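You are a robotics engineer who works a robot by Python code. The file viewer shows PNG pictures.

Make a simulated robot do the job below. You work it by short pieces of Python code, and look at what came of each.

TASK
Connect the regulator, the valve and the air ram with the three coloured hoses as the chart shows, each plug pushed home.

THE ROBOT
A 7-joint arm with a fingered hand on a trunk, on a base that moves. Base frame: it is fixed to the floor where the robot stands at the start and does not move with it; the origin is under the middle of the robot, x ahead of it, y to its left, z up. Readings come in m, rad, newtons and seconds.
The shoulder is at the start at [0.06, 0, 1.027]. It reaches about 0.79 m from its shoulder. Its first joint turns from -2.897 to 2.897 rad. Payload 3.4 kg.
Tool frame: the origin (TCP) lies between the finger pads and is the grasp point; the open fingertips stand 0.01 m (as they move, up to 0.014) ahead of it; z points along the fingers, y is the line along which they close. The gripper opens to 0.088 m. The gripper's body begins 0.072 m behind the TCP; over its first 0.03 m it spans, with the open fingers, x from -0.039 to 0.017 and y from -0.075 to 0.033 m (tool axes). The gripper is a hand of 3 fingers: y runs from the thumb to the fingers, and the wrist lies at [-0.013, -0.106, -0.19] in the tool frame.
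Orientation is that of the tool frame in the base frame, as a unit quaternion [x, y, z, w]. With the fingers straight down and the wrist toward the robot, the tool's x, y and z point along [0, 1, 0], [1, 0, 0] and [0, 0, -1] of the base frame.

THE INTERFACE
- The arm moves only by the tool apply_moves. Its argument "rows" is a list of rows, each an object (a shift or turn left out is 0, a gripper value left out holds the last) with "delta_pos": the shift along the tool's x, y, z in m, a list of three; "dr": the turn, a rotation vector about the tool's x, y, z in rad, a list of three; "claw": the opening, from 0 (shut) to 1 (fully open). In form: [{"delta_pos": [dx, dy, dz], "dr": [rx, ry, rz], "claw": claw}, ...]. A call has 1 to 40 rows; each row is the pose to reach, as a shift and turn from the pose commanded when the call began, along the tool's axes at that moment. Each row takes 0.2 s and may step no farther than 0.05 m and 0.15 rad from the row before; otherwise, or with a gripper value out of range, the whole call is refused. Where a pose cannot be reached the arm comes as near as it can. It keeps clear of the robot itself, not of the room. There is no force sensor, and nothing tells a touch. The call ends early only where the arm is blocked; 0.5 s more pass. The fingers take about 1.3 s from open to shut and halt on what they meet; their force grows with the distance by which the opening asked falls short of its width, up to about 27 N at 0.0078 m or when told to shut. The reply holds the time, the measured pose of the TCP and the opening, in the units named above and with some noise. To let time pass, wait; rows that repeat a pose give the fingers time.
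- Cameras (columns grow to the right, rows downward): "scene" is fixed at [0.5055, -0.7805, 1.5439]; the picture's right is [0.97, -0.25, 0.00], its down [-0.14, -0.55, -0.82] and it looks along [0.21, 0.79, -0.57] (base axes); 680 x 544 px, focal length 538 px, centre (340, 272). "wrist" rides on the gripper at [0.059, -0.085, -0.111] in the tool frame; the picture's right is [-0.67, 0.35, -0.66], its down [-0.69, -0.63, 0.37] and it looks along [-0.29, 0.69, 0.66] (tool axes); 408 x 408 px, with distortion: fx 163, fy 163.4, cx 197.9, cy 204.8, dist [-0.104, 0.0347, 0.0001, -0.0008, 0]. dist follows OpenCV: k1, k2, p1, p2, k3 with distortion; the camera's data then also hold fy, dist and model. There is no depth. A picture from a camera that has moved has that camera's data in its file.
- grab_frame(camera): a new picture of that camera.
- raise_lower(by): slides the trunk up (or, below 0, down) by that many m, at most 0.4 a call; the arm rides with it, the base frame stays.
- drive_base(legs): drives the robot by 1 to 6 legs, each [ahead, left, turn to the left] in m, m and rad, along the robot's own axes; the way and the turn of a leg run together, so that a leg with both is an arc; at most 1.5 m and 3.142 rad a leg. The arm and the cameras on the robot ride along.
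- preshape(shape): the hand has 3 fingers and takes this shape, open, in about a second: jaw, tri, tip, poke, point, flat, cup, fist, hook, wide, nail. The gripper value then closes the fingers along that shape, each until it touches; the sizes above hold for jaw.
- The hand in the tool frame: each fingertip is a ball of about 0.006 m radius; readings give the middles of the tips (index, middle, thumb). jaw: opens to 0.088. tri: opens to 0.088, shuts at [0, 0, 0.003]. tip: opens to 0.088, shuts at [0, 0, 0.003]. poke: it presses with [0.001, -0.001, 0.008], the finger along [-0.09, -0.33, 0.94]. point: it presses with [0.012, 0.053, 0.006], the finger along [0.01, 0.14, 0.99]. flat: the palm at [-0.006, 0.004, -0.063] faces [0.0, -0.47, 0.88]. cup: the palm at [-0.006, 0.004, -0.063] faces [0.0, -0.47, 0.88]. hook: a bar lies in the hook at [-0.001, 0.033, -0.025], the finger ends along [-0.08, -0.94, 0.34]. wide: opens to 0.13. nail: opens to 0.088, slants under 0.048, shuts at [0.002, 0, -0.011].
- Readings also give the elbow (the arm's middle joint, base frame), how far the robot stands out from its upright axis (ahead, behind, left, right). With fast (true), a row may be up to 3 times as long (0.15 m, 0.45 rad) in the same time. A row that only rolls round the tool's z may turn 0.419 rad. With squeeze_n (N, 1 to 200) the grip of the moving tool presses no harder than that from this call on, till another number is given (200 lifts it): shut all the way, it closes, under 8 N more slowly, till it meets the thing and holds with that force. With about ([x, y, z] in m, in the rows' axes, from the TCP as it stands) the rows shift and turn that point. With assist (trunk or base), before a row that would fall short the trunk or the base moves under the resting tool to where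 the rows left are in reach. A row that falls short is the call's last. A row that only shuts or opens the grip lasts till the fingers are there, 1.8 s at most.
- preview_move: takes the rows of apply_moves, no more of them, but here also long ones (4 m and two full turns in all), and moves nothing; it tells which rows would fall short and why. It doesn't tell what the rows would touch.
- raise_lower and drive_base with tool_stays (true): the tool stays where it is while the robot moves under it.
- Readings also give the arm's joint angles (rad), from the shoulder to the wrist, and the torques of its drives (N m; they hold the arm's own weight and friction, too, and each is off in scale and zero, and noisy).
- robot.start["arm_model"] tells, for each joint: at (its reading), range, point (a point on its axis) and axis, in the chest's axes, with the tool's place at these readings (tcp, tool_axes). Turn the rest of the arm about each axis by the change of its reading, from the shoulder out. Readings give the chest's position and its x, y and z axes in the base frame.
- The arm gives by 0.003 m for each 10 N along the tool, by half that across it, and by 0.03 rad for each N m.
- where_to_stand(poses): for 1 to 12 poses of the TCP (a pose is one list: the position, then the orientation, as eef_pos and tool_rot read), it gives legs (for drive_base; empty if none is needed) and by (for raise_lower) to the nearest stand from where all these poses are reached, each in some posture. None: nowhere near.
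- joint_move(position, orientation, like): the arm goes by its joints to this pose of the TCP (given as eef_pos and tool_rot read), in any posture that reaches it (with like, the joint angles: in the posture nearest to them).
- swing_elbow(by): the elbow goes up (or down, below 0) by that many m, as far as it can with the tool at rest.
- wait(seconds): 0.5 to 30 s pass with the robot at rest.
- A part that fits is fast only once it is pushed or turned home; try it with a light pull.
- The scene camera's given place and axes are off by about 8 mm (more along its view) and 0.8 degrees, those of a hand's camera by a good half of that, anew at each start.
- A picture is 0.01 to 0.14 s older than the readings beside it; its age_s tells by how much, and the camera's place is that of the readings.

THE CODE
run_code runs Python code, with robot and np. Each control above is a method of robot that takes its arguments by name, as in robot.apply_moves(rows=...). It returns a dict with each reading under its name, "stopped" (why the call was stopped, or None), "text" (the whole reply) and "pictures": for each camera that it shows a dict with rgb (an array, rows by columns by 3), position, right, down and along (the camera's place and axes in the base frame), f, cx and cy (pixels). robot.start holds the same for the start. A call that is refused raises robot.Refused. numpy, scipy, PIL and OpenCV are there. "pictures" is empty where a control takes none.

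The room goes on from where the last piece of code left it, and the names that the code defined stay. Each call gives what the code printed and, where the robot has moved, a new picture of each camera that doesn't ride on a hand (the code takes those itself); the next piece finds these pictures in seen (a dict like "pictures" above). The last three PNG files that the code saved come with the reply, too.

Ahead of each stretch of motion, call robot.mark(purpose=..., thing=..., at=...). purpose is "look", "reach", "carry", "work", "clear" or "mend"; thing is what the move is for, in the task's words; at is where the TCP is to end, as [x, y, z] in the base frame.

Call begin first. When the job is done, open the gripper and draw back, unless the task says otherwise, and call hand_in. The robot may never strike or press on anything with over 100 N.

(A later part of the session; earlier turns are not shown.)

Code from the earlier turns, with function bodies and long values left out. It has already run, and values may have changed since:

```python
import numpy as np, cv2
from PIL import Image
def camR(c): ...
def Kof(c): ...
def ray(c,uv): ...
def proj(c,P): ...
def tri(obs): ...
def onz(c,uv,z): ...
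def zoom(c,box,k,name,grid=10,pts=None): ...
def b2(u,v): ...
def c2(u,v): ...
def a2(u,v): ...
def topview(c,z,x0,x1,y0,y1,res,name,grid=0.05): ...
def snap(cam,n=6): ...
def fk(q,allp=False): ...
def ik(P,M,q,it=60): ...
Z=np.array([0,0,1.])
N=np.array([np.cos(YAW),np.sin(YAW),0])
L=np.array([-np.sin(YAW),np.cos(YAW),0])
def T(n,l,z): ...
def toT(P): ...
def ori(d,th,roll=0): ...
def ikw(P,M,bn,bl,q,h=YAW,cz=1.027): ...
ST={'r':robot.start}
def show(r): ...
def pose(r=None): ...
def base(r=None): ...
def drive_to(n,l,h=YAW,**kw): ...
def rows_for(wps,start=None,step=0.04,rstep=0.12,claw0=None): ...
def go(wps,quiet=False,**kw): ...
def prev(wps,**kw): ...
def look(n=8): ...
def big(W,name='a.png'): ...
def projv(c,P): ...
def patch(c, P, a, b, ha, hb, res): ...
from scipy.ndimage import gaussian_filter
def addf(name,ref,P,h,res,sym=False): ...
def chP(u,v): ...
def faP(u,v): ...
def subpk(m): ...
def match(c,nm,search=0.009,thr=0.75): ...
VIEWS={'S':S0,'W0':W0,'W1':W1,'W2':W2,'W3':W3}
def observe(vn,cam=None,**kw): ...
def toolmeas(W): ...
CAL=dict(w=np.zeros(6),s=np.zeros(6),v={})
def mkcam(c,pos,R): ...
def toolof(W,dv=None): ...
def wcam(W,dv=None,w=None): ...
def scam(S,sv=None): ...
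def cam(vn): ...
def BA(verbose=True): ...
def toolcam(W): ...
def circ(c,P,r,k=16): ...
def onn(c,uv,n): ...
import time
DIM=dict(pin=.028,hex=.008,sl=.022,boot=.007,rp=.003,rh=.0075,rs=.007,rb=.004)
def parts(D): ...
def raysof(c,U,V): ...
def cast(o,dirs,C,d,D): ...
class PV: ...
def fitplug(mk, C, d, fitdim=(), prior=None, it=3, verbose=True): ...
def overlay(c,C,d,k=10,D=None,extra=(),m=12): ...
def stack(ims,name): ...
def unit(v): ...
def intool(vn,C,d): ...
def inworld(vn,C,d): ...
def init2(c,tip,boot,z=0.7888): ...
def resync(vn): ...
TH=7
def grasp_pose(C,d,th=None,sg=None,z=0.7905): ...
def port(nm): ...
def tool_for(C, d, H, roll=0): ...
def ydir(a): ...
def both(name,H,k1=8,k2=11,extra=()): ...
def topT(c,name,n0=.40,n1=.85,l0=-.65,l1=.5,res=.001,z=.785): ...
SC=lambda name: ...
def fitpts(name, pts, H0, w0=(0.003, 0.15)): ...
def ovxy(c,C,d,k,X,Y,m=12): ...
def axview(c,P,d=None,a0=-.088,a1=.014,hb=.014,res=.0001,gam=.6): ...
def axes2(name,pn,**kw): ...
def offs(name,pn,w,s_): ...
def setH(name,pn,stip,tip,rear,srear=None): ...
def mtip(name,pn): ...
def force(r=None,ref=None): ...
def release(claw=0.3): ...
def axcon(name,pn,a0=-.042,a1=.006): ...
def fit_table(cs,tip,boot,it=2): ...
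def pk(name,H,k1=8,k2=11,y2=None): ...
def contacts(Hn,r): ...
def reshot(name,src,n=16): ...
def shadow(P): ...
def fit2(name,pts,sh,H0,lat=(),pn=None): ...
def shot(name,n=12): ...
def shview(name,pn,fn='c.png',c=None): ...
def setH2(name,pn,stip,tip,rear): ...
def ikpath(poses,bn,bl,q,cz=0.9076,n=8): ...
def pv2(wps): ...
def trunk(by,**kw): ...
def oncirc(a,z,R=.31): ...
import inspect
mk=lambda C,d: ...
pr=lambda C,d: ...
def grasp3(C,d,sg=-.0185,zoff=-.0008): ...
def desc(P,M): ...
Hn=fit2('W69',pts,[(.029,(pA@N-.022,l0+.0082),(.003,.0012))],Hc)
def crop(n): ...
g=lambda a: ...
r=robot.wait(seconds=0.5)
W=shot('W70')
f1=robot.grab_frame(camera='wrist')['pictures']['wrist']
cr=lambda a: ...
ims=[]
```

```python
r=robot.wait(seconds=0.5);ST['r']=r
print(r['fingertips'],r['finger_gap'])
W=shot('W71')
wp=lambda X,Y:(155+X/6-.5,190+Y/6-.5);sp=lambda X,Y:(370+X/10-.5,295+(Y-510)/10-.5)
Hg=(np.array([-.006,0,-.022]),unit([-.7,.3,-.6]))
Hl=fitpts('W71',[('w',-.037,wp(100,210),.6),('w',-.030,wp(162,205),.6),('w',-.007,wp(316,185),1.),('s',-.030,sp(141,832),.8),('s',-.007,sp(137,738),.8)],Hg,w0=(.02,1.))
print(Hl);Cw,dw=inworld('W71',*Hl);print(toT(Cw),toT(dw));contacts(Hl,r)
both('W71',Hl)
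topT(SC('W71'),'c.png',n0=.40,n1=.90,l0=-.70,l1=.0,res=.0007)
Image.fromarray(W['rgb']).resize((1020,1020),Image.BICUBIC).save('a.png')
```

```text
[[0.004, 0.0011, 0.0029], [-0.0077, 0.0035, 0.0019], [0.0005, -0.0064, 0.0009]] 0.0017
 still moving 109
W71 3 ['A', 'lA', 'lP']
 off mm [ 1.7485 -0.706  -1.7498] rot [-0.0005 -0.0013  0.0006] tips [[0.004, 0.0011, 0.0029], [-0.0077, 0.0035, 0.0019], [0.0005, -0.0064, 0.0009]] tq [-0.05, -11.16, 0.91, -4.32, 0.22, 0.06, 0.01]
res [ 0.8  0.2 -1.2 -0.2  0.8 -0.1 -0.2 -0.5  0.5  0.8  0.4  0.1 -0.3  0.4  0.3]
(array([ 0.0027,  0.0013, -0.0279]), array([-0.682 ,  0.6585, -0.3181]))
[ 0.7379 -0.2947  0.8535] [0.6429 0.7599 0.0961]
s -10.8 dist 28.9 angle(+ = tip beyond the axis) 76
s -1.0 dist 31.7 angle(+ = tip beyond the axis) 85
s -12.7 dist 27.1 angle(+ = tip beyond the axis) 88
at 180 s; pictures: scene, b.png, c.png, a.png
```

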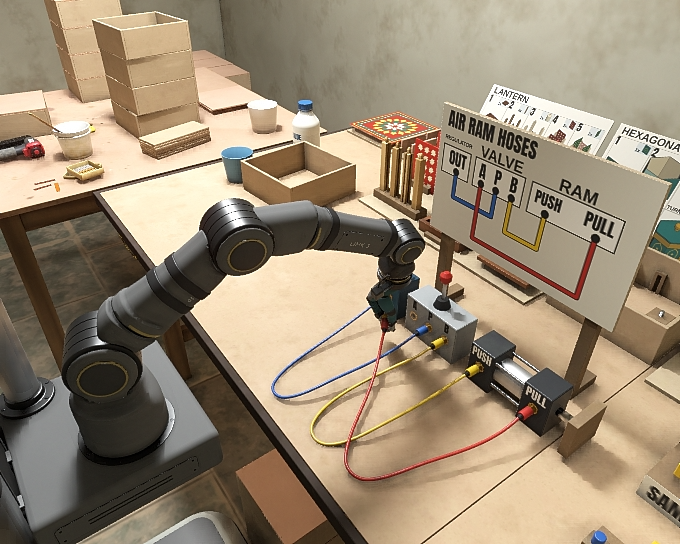

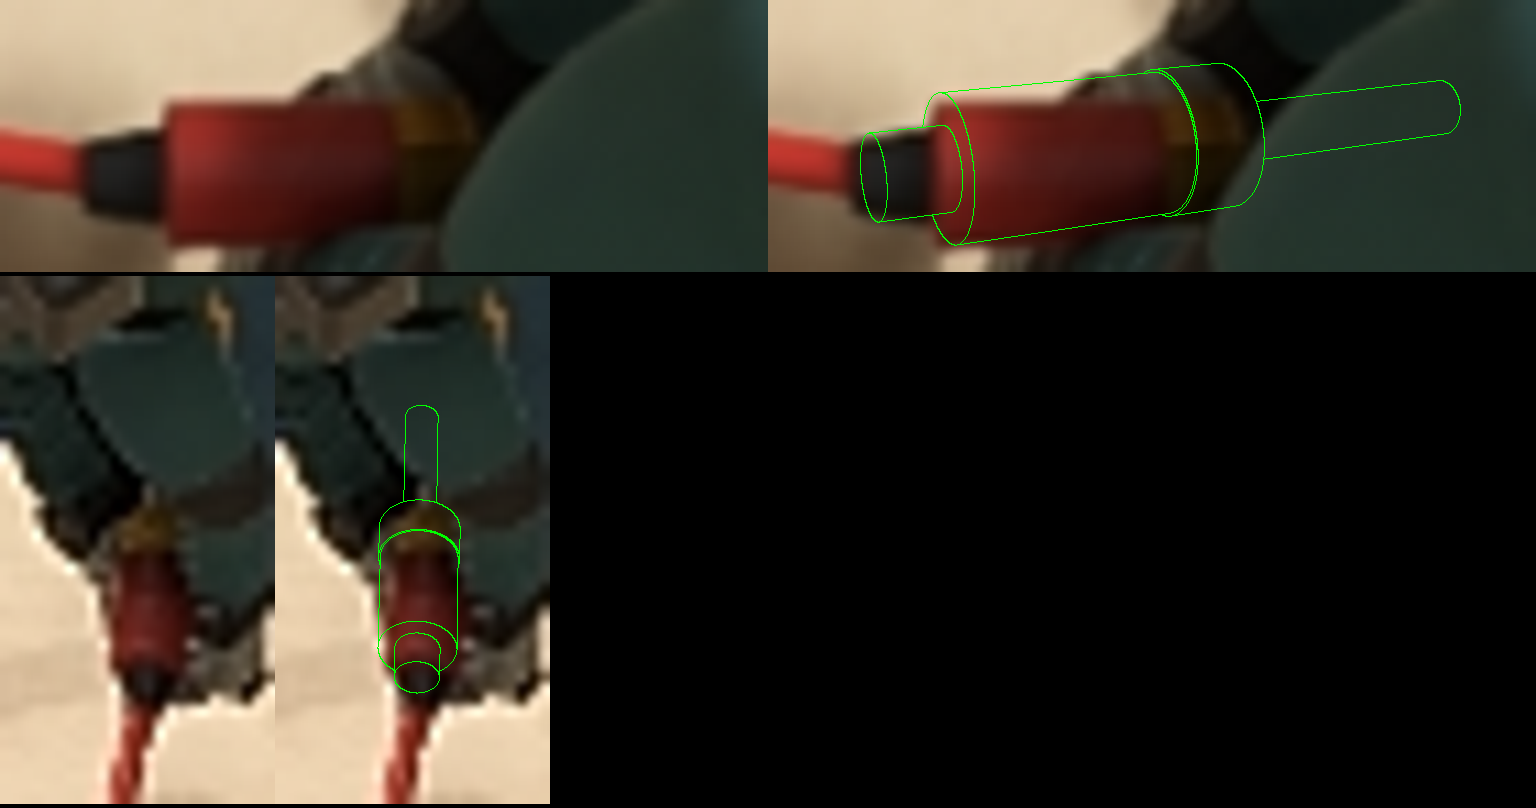

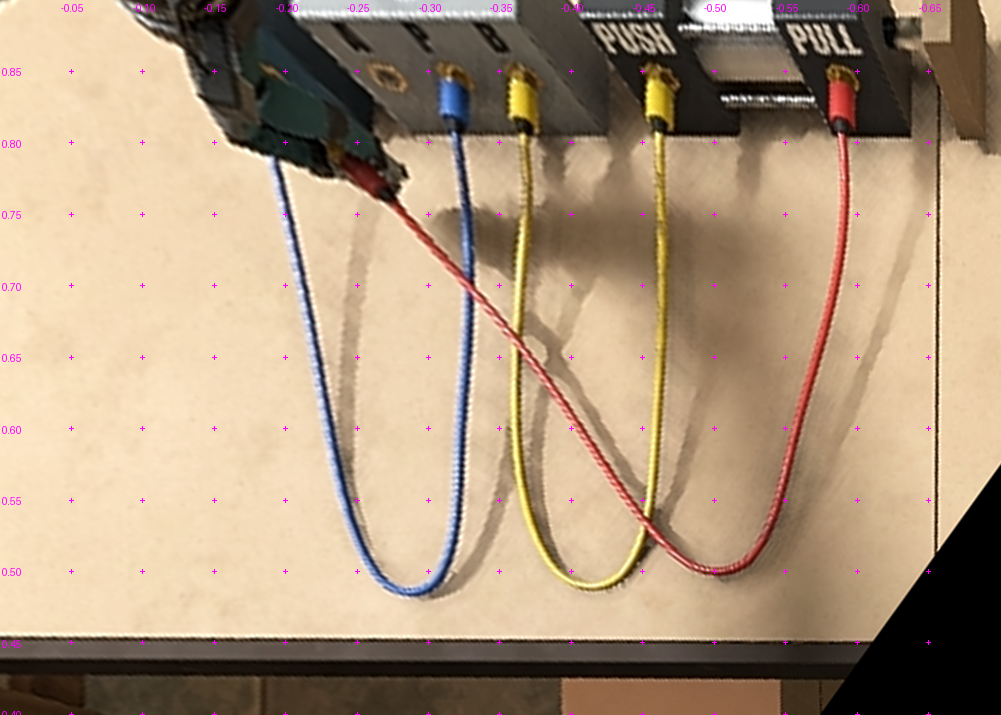

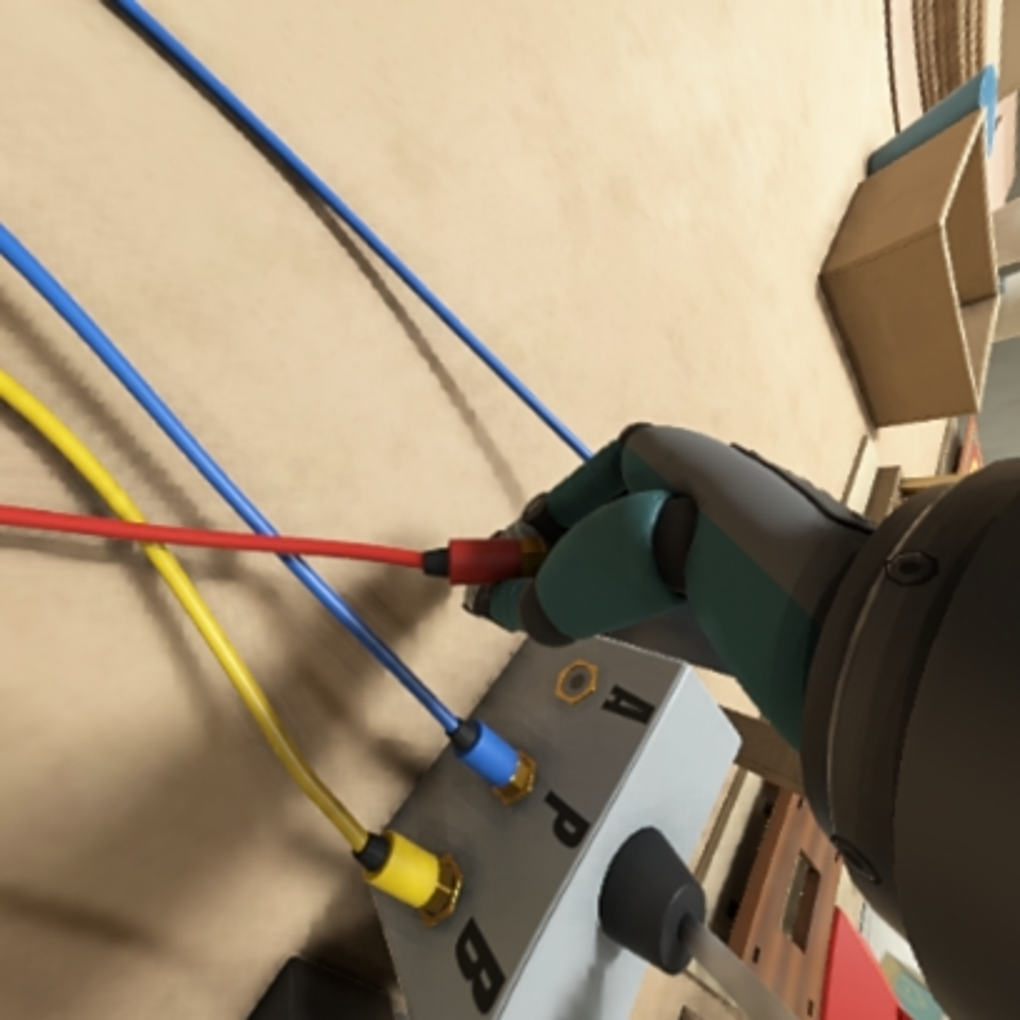

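```python
resync('W71')
m1=(T(.722,-.305,.824),ori(ydir(8),TH,-16),0.0)
m2=(T(.690,-.298,.803),ori(ydir(22),TH,-4),0.0)
pv2([m1,m2])
robot.mark(purpose='mend',thing='last red hose plug',at=[float(v) for v in m2[0]])
go([m1,m2],step=.015)
W=shot('W72')
topT(SC('W72'),'c.png',n0=.40,n1=.90,l0=-.70,l1=.0,res=.0007)
Image.fromarray(W['rgb']).resize((1020,1020),Image.BICUBIC).save('a.png')
Image.fromarray(VIEWS['W72']['S']['rgb'][280:390,320:450]).resize((1170,990),Image.BICUBIC).save('b.png')
```

```text
3 every row is in reach

t 181.7 stop None TCP(T) [ 0.6906 -0.2998  0.806 ] gap 0.0003 q [ 0.54  0.88  0.39  1.28  0.24  1.29 -2.33] base [0.2536, -0.1681, 0.38]
  err(T) mm [ 0.5717 -1.8045  3.    ] rot [-0.0018  0.0051 -0.0035] rows 5
W72 2 ['A', 'lA']
 off mm [-0.6631 -1.2583  2.1437] rot [-0.0017  0.0056 -0.0026] tips [[0.0057, 0.0006, 0.0029], [-0.0095, 0.0016, 0.0019], [-0.0007, -0.0059, 0.002]] tq [-0.06, -10.4, 1.69, -3.92, 0.3, 0.26, 0.0]
at 182 s; pictures: scene, c.png, a.png, b.png
```

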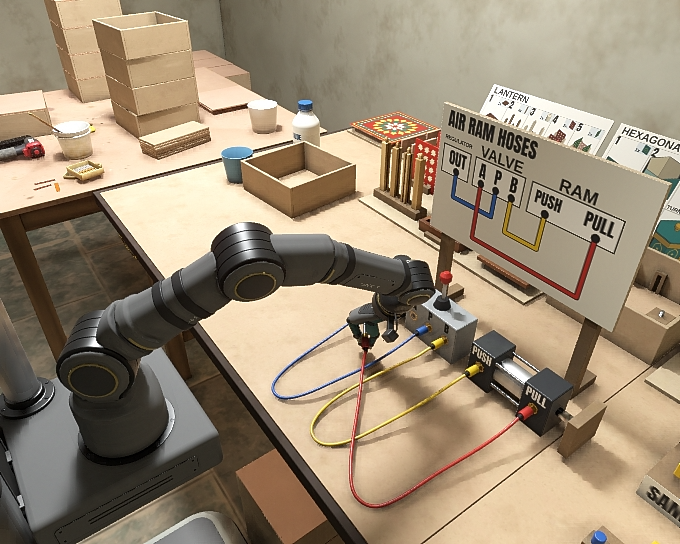

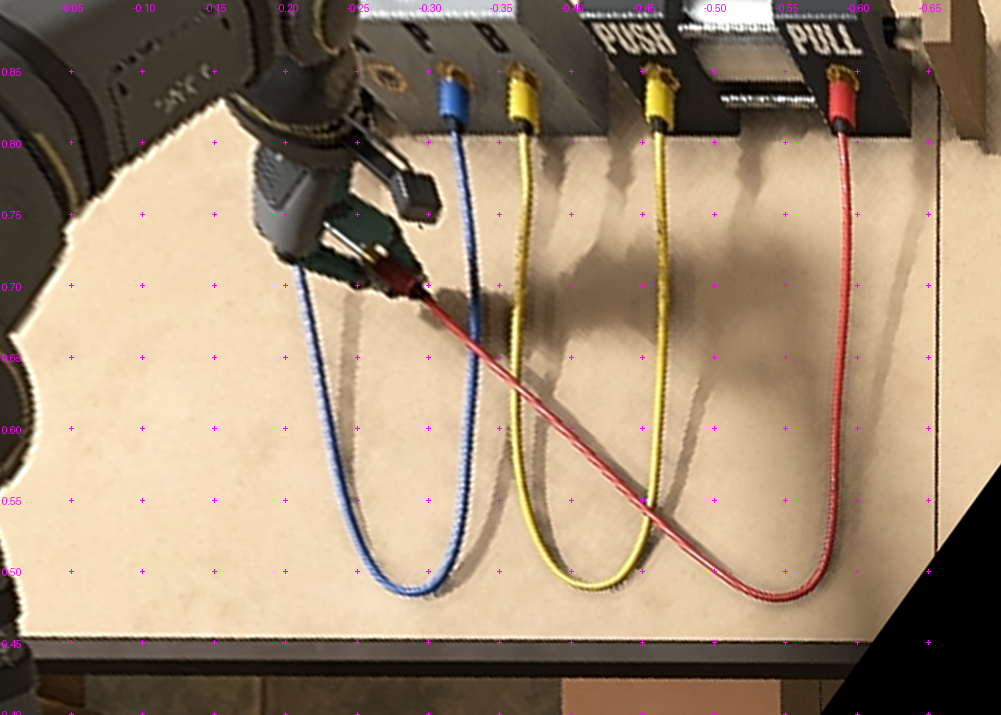

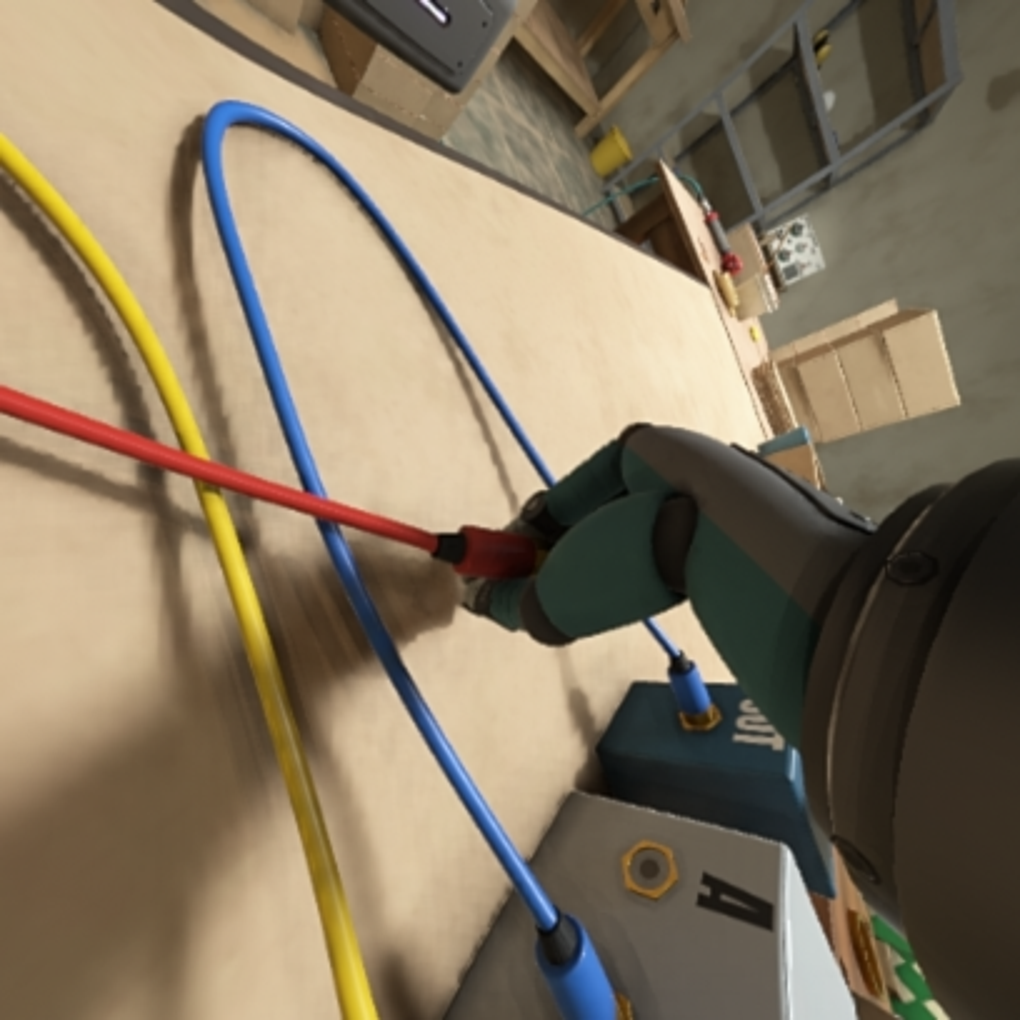

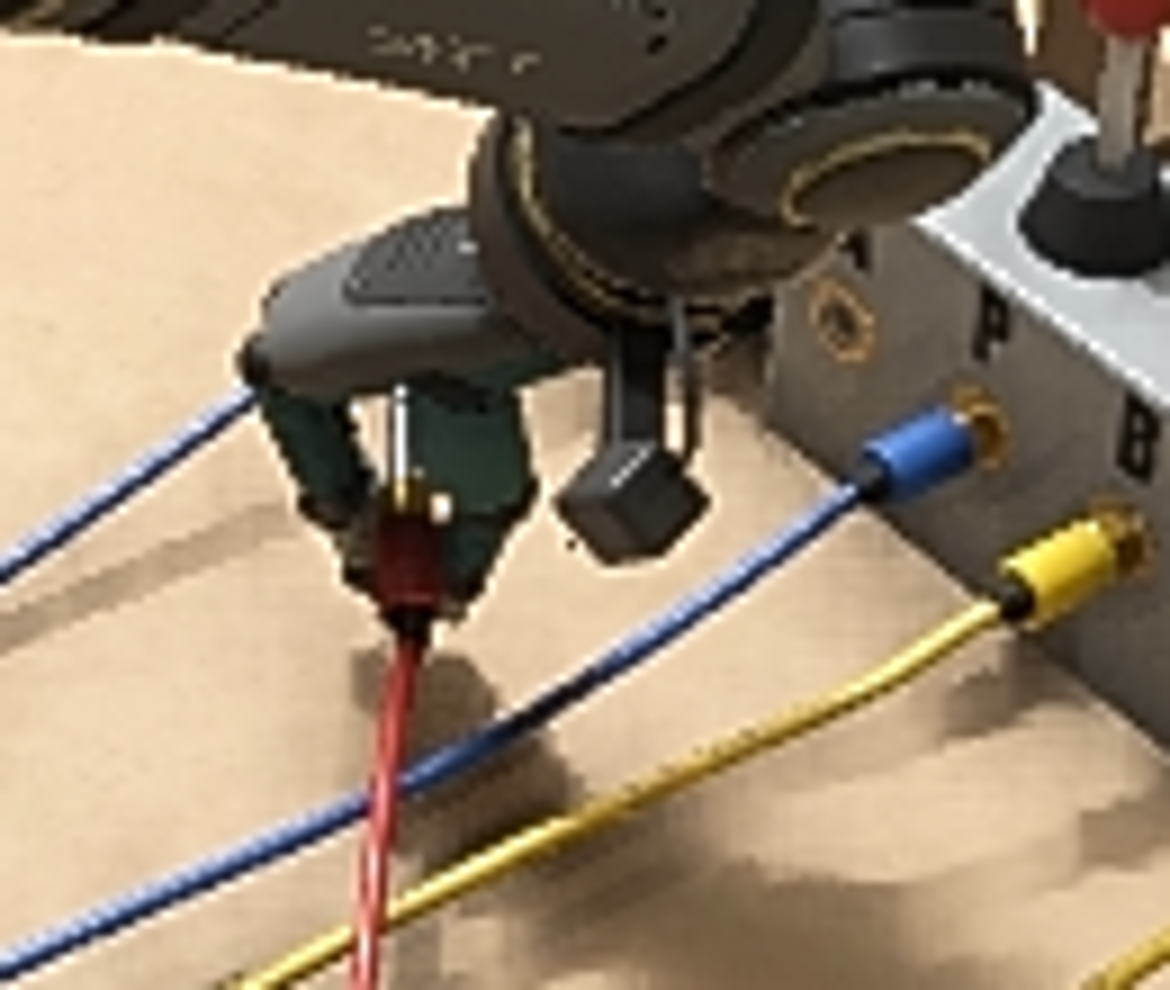

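```python
resync('W72')
m3=(T(.680,-.297,.796),ori(ydir(47),3,0),0.0)
m4=(T(.680,-.297,.7945),ori(ydir(50),2,0),0.33)
pv2([m3,m4])
robot.mark(purpose='mend',thing='last red hose plug',at=[float(v) for v in m4[0]])
go([m3,m4,m4],step=.015)
W=shot('W73')
topT(SC('W73'),'c.png',n0=.40,n1=.90,l0=-.70,l1=.0,res=.0007)
Image.fromarray(W['rgb']).resize((1020,1020),Image.BICUBIC).save('a.png')
Image.fromarray(VIEWS['W73']['S']['rgb'][280:390,320:450]).resize((1170,990),Image.BICUBIC).save('b.png')
```

```text
3 every row is in reach

t 183.7 stop None TCP(T) [ 0.6797 -0.297   0.7936] gap 0.0198 q [ 0.4   1.1   0.39  0.95  0.02  1.67 -2.57] base [0.2536, -0.1681, 0.38]
  err(T) mm [-0.252  -0.0213 -0.9   ] rot [-0.0018 -0.0021  0.0016] rows 6
 still moving 42
W73 0 []
 off mm [-0.8512  0.6916 -0.7084] rot [-0.0012 -0.0007  0.0024] tips [[0.0053, 0.0149, 0.0032], [-0.009, 0.0152, 0.003], [-0.0003, -0.0201, 0.0023]] tq [0.17, -12.1, 1.51, -3.6, 0.31, 0.28, 0.05]
at 184 s; pictures: scene, c.png, a.png, b.png
```

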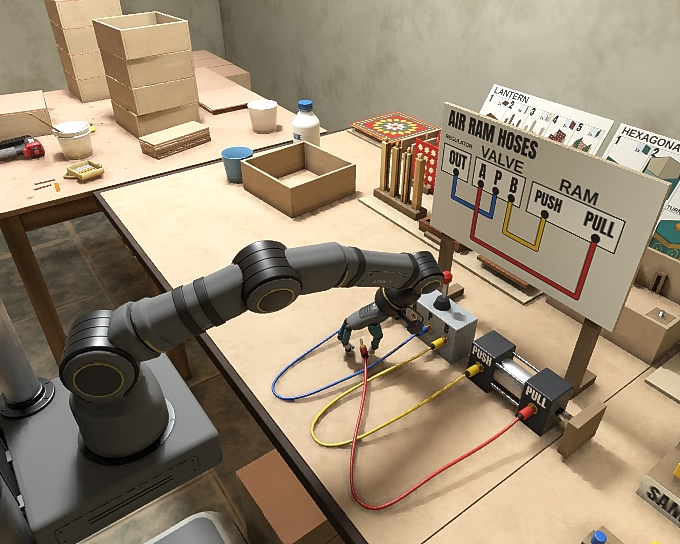

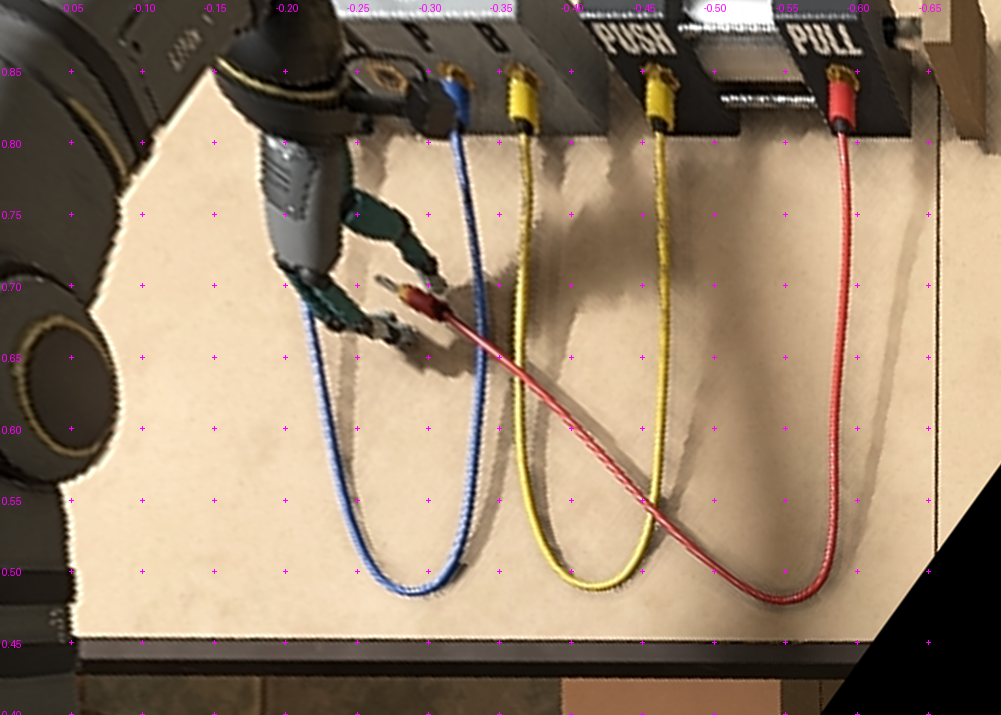

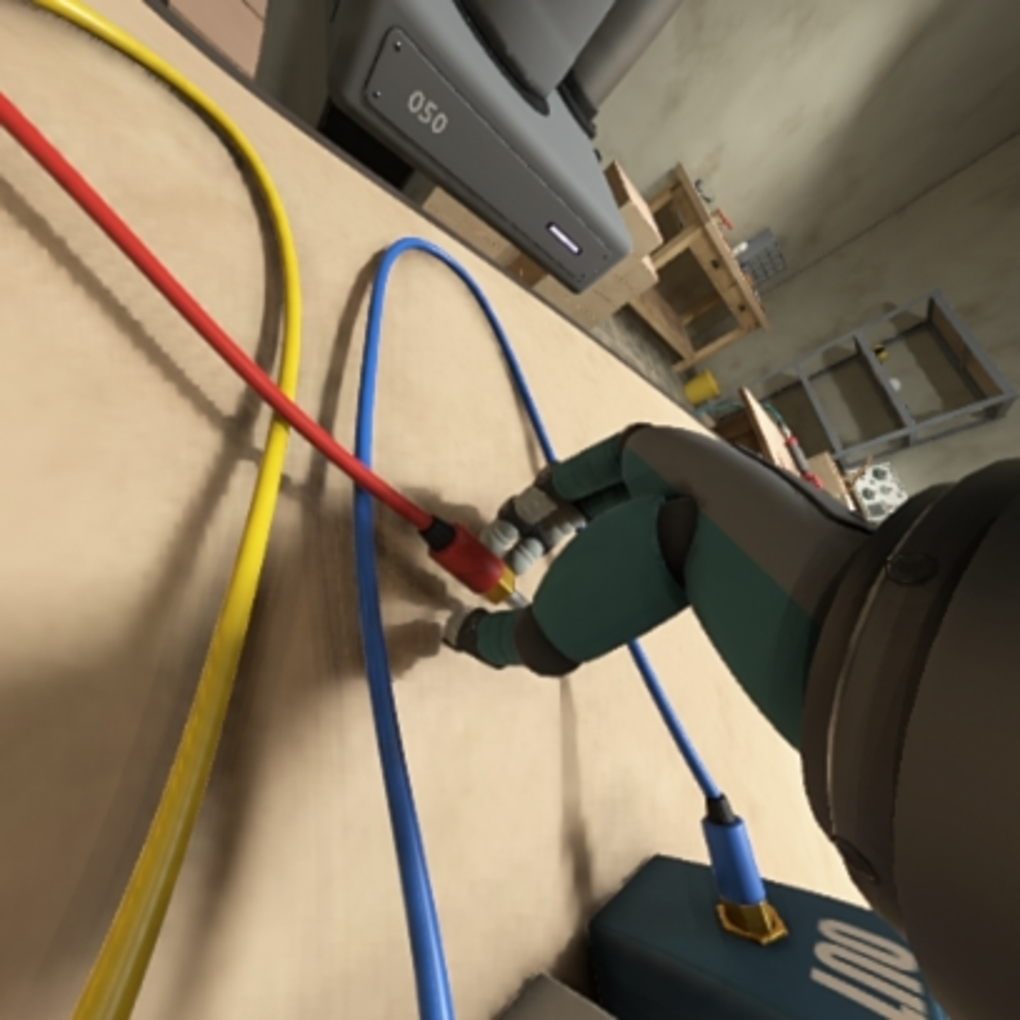

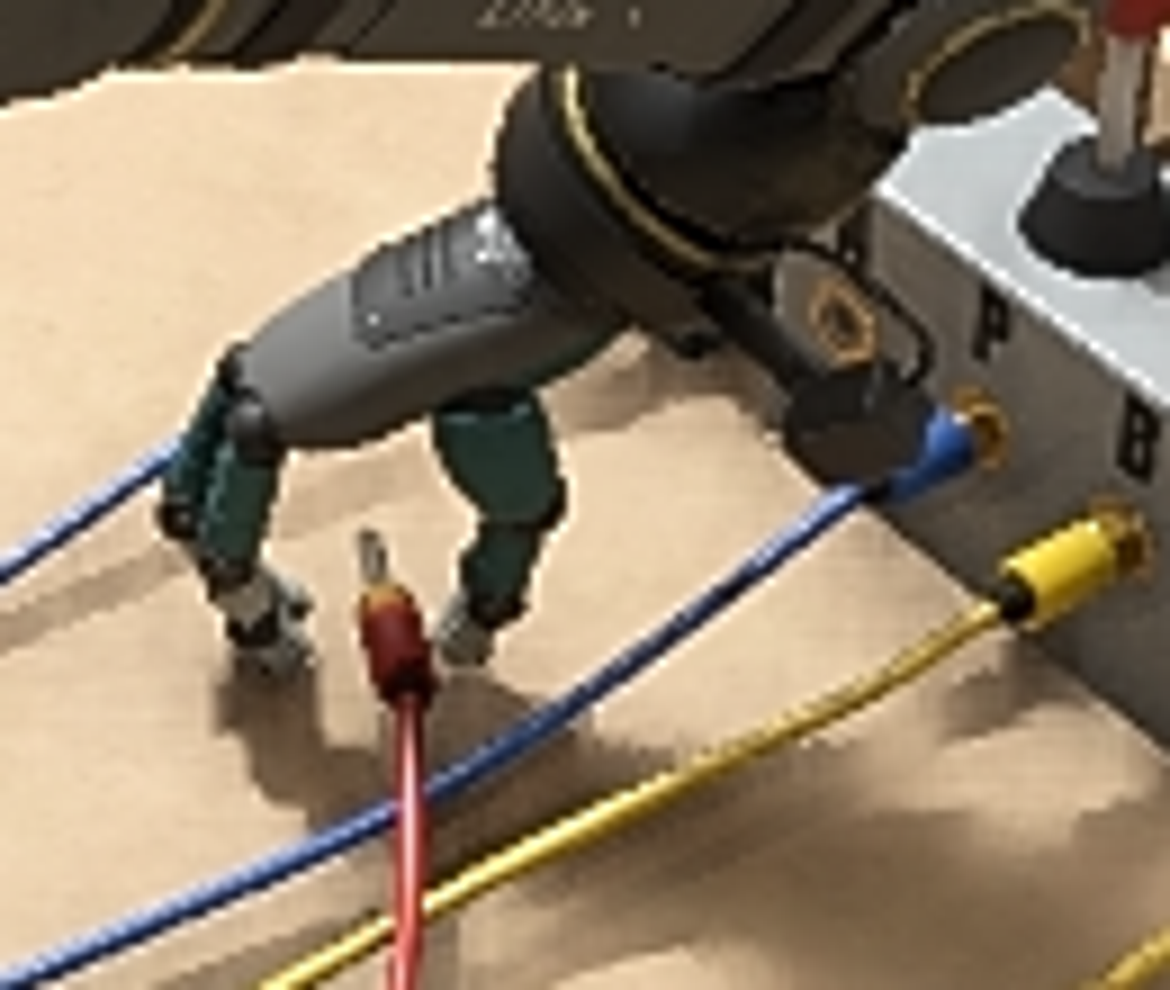

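```python
wp2=lambda X,Y:(X/2.5-.5,Y/2.5-.5);sp2=lambda X,Y:(320+X/9-.5,280+Y/9-.5)
Hg=(np.array([-.01,0,-.005]),unit([-.97,.1,.2]))
Hl=fitpts('W73',[('w',-.037,wp2(428,526),.6),('w',-.030,wp2(443,540),.6),('w',-.007,wp2(491,578),1.),('s',-.030,sp2(403,678),.8),('s',-.004,sp2(385,606),.8),('s',.028,sp2(369,541),.6)],Hg,w0=(.02,1.))
print(Hl);Cw,dw=inworld('W73',*Hl);print(toT(Cw),toT(dw),toT(Cw+dw*.029))
both('W73',Hl,k2=14)
```

```text
res [ 0.4  0.3  0.5 -0.3 -1.1 -0.1  0.8  0.9  0.6  1.4 -0.4 -1.1  0.4 -0.2 -0.1  0.1 -0. ]
(array([-0.002 , -0.0047, -0.0067]), array([-0.9663,  0.1874,  0.1764]))
[ 0.6838 -0.298   0.8005] [ 0.4792  0.866  -0.1433] [ 0.6977 -0.2729  0.7964]
at 184 s; pictures: b.png
```

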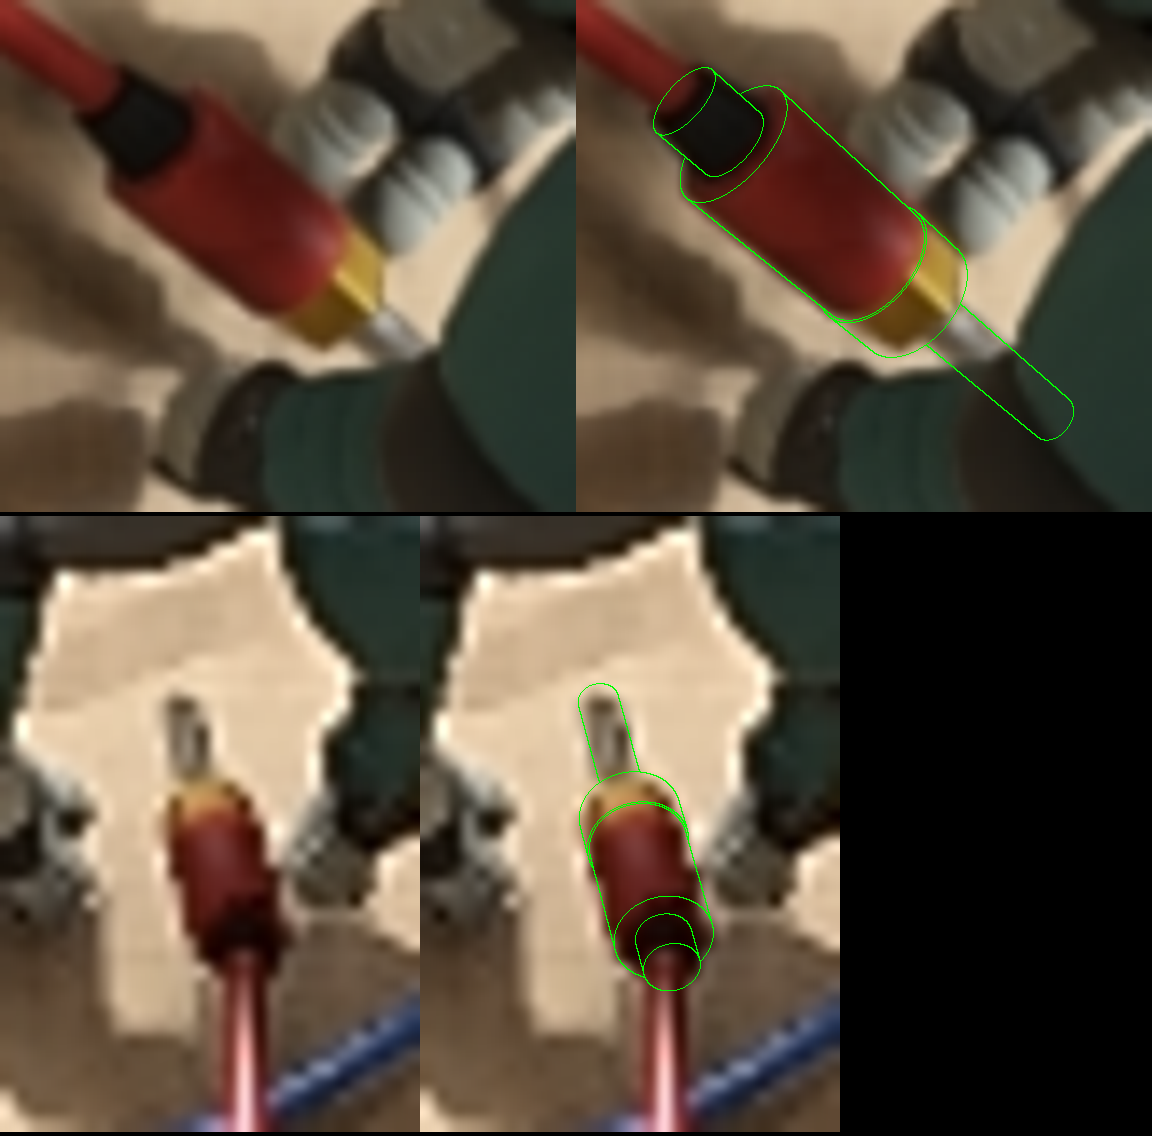

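```python
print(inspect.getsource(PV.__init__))
P,M=toolof(VIEWS['W73'],CAL['v']['W73'])
tipsw=[P+M@np.array(t) for t in ([.005,.0205,.003],[-.009,.021,.003],[0,-.0215,.002])]
zoom(SC('W73'),(340,335,380,365),24,'a.png',grid=5,pts=None)
im=cv2.imread('a.png')
c=SC('W73')
big_=np.array(Image.fromarray(c['rgb']).crop((340,335,380,365)).resize((960,720),Image.BICUBIC))
for t in tipsw:
    u,v=projv(c,t);dist=(t-c['position'])@c['along'];cv2.circle(big_,(int((u-340+.5)*24),int((v-335+.5)*24)),int(.006*538/dist*24),(0,255,0),1)
c=cam('W73');b2=np.array(Image.fromarray(c['rgb']).crop((165,195,225,265)).resize((600,700),Image.BICUBIC))
for t in tipsw:
    u,v=projv(c,t);dist=np.linalg.norm(t-c['position']);cv2.circle(b2,(int((u-165+.5)*10),int((v-195+.5)*10)),int(.006*163/dist*10),(0,255,0),1)
Image.fromarray(np.hstack([big_[:700],g(b2)])).save('a.png')
```

```text
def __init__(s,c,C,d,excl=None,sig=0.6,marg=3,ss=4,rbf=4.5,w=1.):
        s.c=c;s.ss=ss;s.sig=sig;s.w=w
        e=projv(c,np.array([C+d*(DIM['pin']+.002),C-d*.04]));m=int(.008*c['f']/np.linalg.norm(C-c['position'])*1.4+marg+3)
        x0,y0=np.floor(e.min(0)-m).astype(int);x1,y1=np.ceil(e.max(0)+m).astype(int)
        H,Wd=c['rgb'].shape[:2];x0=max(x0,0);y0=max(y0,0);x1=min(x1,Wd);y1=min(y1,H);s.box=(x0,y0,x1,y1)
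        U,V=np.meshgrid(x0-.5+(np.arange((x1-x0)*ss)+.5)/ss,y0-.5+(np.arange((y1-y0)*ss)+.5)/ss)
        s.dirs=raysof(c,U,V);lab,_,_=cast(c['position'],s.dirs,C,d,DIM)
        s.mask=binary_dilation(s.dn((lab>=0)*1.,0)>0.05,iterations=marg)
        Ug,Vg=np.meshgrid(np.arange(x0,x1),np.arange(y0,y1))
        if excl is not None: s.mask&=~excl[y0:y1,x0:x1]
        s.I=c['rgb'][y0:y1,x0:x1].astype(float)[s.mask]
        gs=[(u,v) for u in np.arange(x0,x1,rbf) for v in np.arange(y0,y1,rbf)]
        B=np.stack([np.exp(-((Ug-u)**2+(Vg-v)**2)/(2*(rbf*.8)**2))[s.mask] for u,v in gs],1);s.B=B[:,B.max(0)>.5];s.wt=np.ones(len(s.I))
at 184 s; pictures: a.png
```

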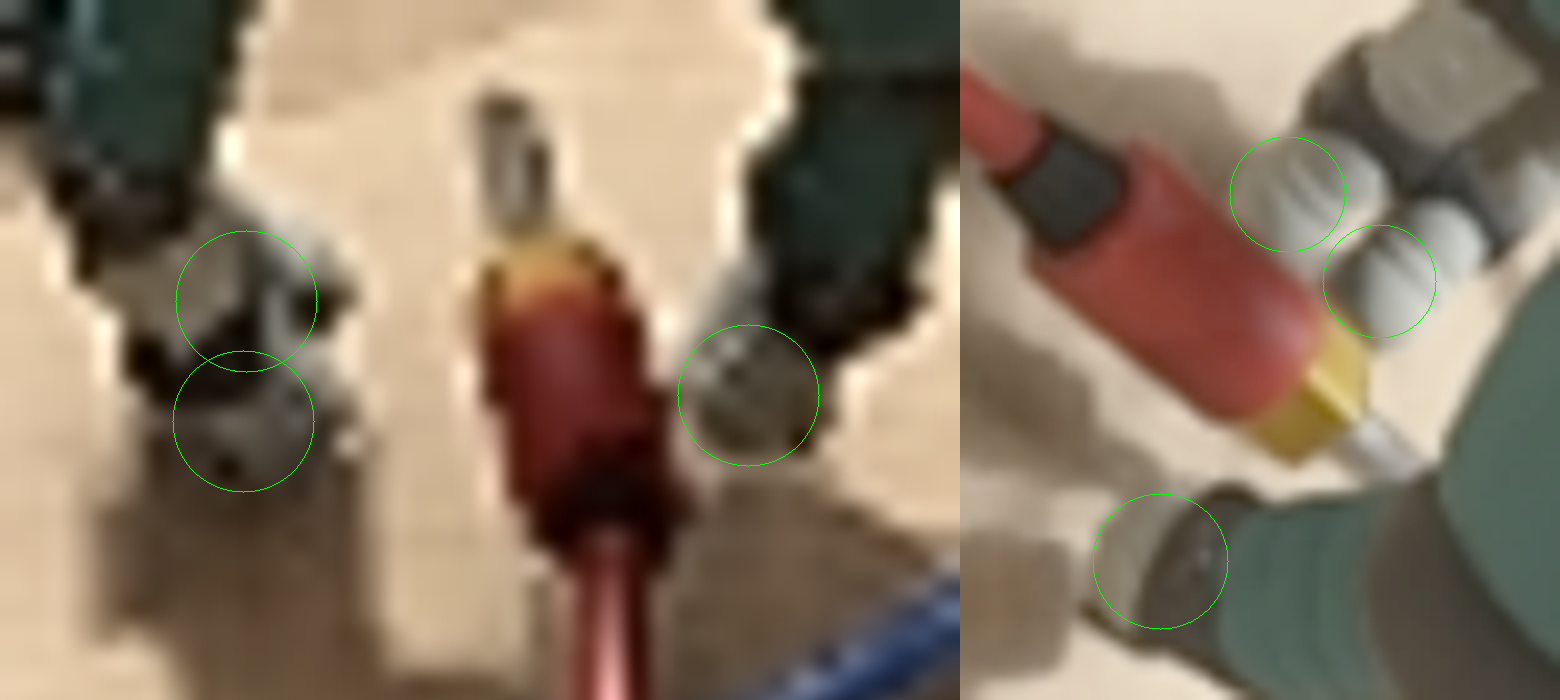

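```python
ex=np.zeros((408,408),bool)
m=np.zeros((408,408),'u1')
poly=np.array([[176,243],[186,242],[198,243],[207,242],[211,236],[214,228],[260,228],[260,280],[170,280]],np.int32);cv2.fillPoly(m,[poly],1)
cv2.circle(m,(198,214),7,1,-1);cv2.circle(m,(207,222),6,1,-1);ex=m>0
mk=lambda C,d:[PV(cam('W73'),C,d,excl=ex),PV(SC('W73'),C,d)]
C1,d1,_=fitplug(mk,Cw,dw)
print(toT(C1),toT(d1),np.degrees(np.arctan2(d1@L,d1@N)),np.degrees(np.arcsin(d1[2])),intool('W73',C1,d1))
mk=lambda C,d:[PV(cam('W73'),C,d,excl=ex)]
C2,d2,_=fitplug(mk,C1,d1)
print(toT(C2),toT(d2),np.degrees(np.arctan2(d2@L,d2@N)),np.degrees(np.arcsin(d2[2])),intool('W73',C2,d2))
both('W73',intool('W73',C1,d1),k2=14)
```

```text
rms [np.float64(10.3), np.float64(18.9)] sd mm [0.0296 0.0349 0.0402 0.0375 0.0442] {}
[ 0.6833 -0.2978  0.7995] [ 0.4702  0.8685 -0.1568] 61.56673722111785 -9.020121019518106 (array([-0.0017, -0.0042, -0.0057]), array([-0.9621,  0.1959,  0.1897]))
rms [np.float64(10.2)] sd mm [0.0541 0.0477 0.0739 0.0519 0.0701] {}
[ 0.6829 -0.2968  0.7981] [ 0.4615  0.8705 -0.1709] 62.068578324134904 -9.83773604292125 (array([-0.0022, -0.0031, -0.0042]), array([-0.9576,  0.2039,  0.2036]))
at 184 s; pictures: b.png
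```

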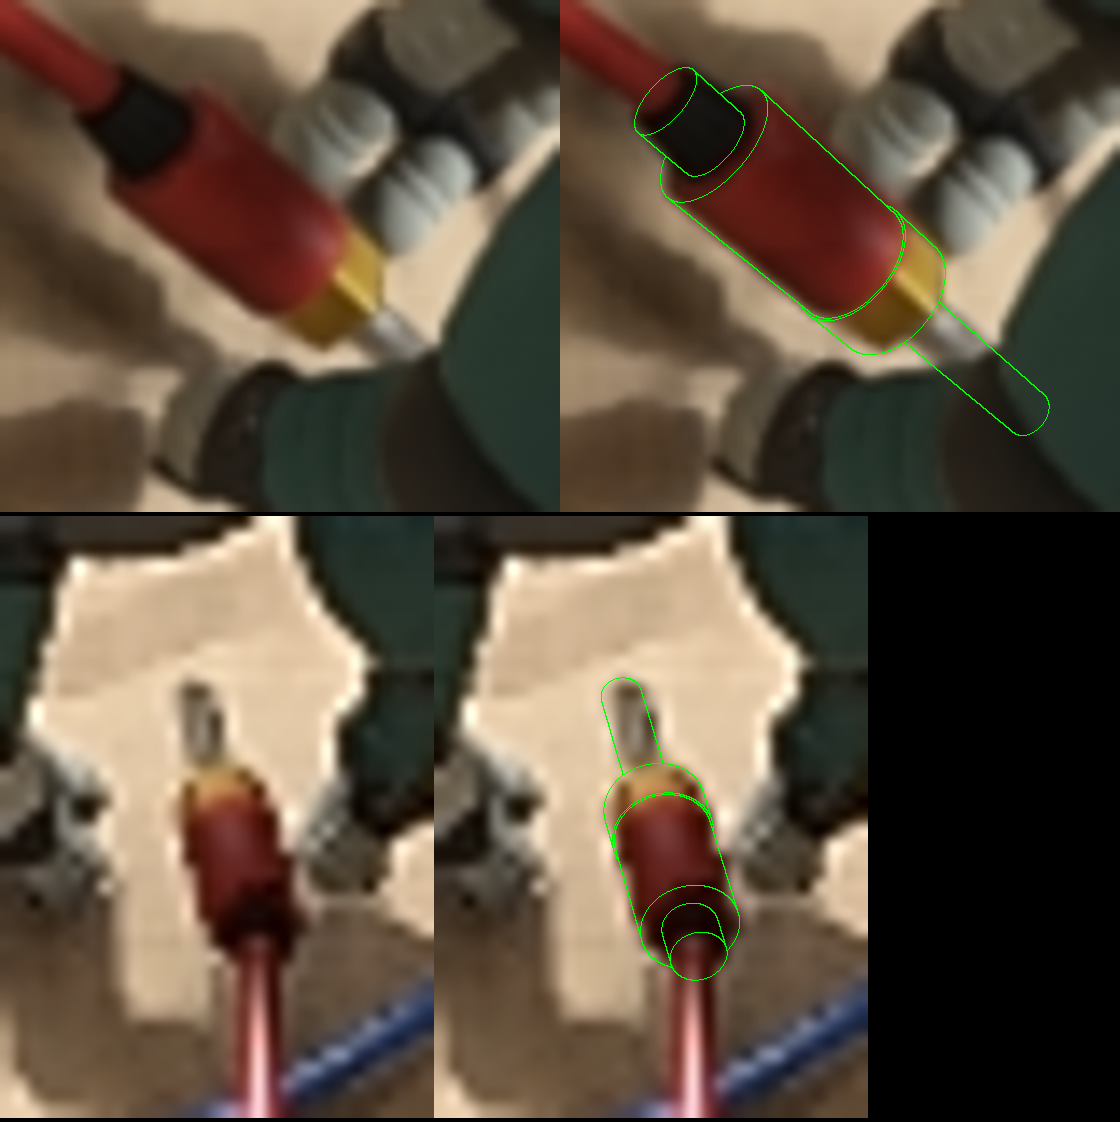

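```python
Cp=(C1+C2)/2;dp=unit(d1+d2)
def grasp4(C,d,th=9,sg=-.0185):
    M=ori(d,th);return C+d*sg-M@np.array([0,-0.0008,0.0028]),M
G=grasp4(Cp,dp);print(toT(G[0]))
resync('W73')
pv2([G+(.33,)])
robot.mark(purpose='mend',thing='last red hose plug',at=[float(v) for v in G[0]])
go([G+(.33,)],step=.008,rstep=.08)
W=shot('W74')
print(intool('W74',Cp+dp*-.0185,dp))
both('W74',intool('W74',Cp,dp),k2=14)
```

```text
[ 0.6738 -0.313   0.8046]
1 every row is in reach

t 185.2 stop None TCP(T) [ 0.6737 -0.314   0.8053] gap 0.0292 q [ 0.36  1.12  0.37  0.87 -0.09  1.79 -2.72] base [0.2536, -0.1681, 0.38]
  err(T) mm [-0.0495 -1.0079  0.6585] rot [ 0.0021 -0.0031 -0.0024] rows 3
W74 0 []
 off mm [-0.9406 -0.5214  0.2554] rot [ 0.0005 -0.0023 -0.002 ] tips [[0.0051, 0.0202, 0.0039], [-0.0089, 0.0197, 0.0025], [0.0002, -0.0219, 0.0015]] tq [-0.22, -11.66, 1.2, -3.93, 0.09, 0.41, -0.02]
(array([-0.0009, -0.0014,  0.0031]), array([-0.9874,  0.0023,  0.1579]))
at 185 s; pictures: scene, b.png
```

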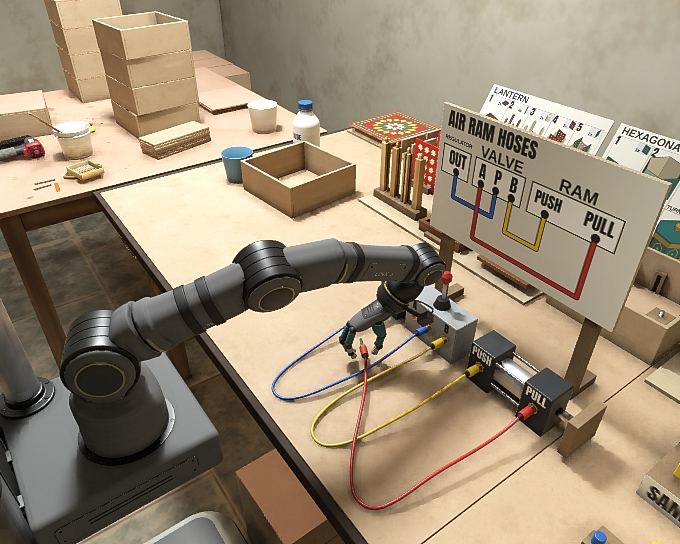

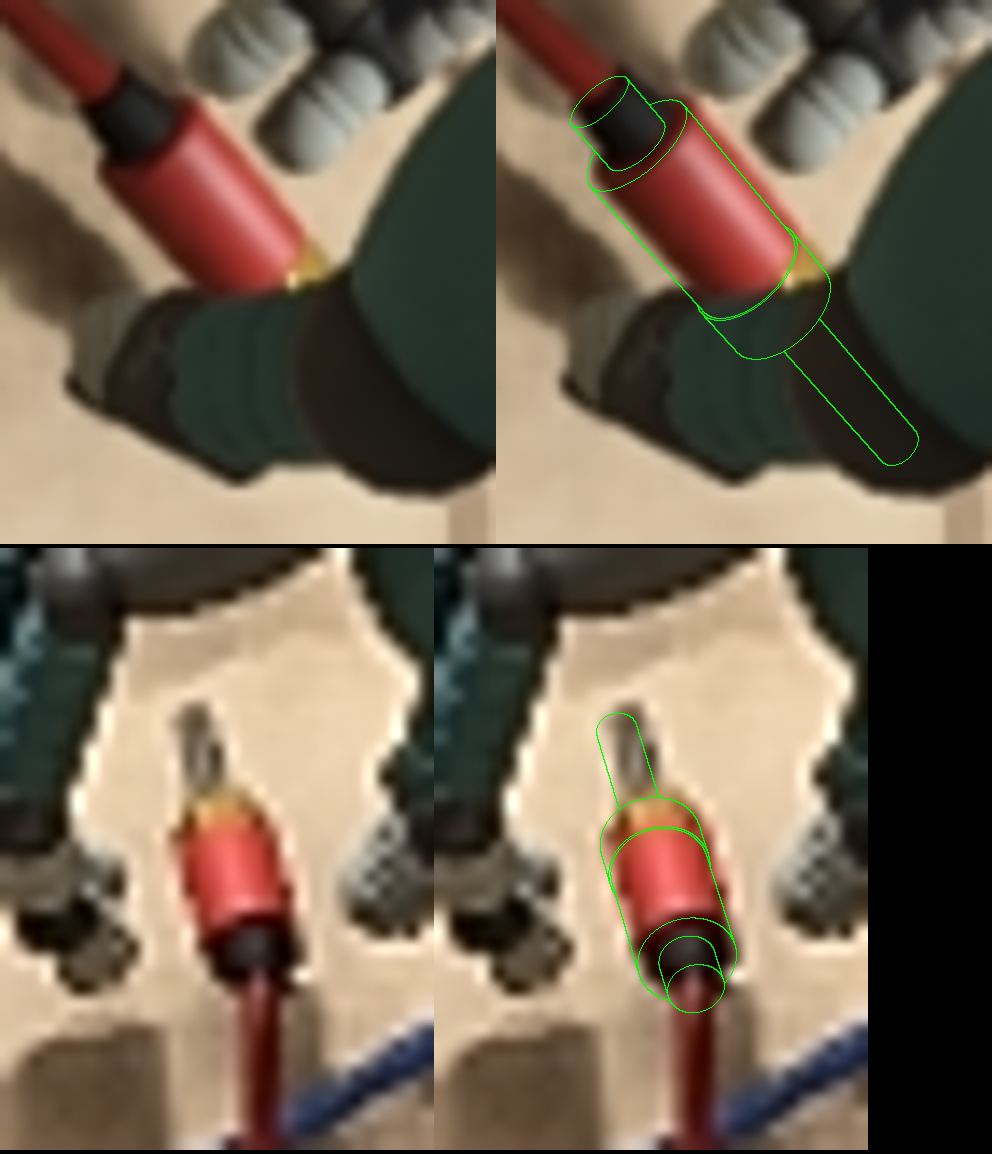

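```python
c=cam('W74');e=projv(c,np.array([Cp+dp*DIM['pin'],Cp-dp*.037]));x0,y0=np.floor(e.min(0)-12).astype(int)
o2p=lambda X,Y:(int(round(x0+X/8-.5)),int(round(y0+Y/8-.5)))
m=np.zeros((408,408),'u1')
cv2.fillPoly(m,[np.array([o2p(*p) for p in[(50,290),(130,280),(250,285),(340,265),(360,180),(600,180),(600,600),(50,600)]],np.int32)],1)
cv2.circle(m,o2p(235,50),6,1,-1);cv2.circle(m,o2p(310,120),6,1,-1);ex=m>0
mk=lambda C,d:[PV(cam('W74'),C,d,excl=ex),PV(SC('W74'),C,d)]
C1,d1,_=fitplug(mk,Cp+Z*.001,dp)
print(toT(C1),toT(d1),np.degrees(np.arctan2(d1@L,d1@N)),np.degrees(np.arcsin(d1[2])),intool('W74',C1-d1*.0185,d1))
mk=lambda C,d:[PV(cam('W74'),C,d,excl=ex)]
C2,d2,_=fitplug(mk,C1,d1)
print(toT(C2),toT(d2),np.degrees(np.arctan2(d2@L,d2@N)),np.degrees(np.arcsin(d2[2])),intool('W74',C2-d2*.0185,d2))
mk=lambda C,d:[PV(SC('W73'),C,d)]
for k in('W73','W74'):
    a=VIEWS[k]['S']['rgb'][337:360,355:372].astype(float)
    print(k,a.mean())
Image.fromarray(np.hstack([np.array(Image.fromarray(VIEWS[k]['S']['rgb'][335:365,348:378]).resize((540,540),Image.BICUBIC)) for k in('W73','W74')])).save('a.png')
both('W74',intool('W74',C1,d1),k2=14)
cr2=lambda a:g(np.array(Image.fromarray(a[200:260,160:220]).resize((480,480),Image.BICUBIC)))
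Image.fromarray(np.vstack([np.hstack([cr2(VIEWS[k]['rgb']) for k in ks]) for ks in(('W74','W55','W56'),('W67','W57','W29'))])).save('c.png')
```

```text
rms [np.float64(10.2), np.float64(18.7)] sd mm [0.0418 0.0348 0.0445 0.0503 0.0481] {}
[ 0.684  -0.2978  0.8005] [ 0.4936  0.8561 -0.1531] 60.03562579905878 -8.80691218866137 (array([-0.0008, -0.0019,  0.0015]), array([-0.9887, -0.0284,  0.1473]))
rms [np.float64(10.1)] sd mm [0.1053 0.0752 0.1101 0.0853 0.0887] {}
[ 0.6834 -0.298   0.801 ] [ 0.4638  0.8701 -0.1667] 61.93960037860438 -9.596593578562917 (array([-0.0004, -0.002 ,  0.0008]), array([-0.987 ,  0.0044,  0.1608]))
W73 139.34867860187552
W74 160.98039215686273
at 185 s; pictures: a.png, b.png, c.png
```

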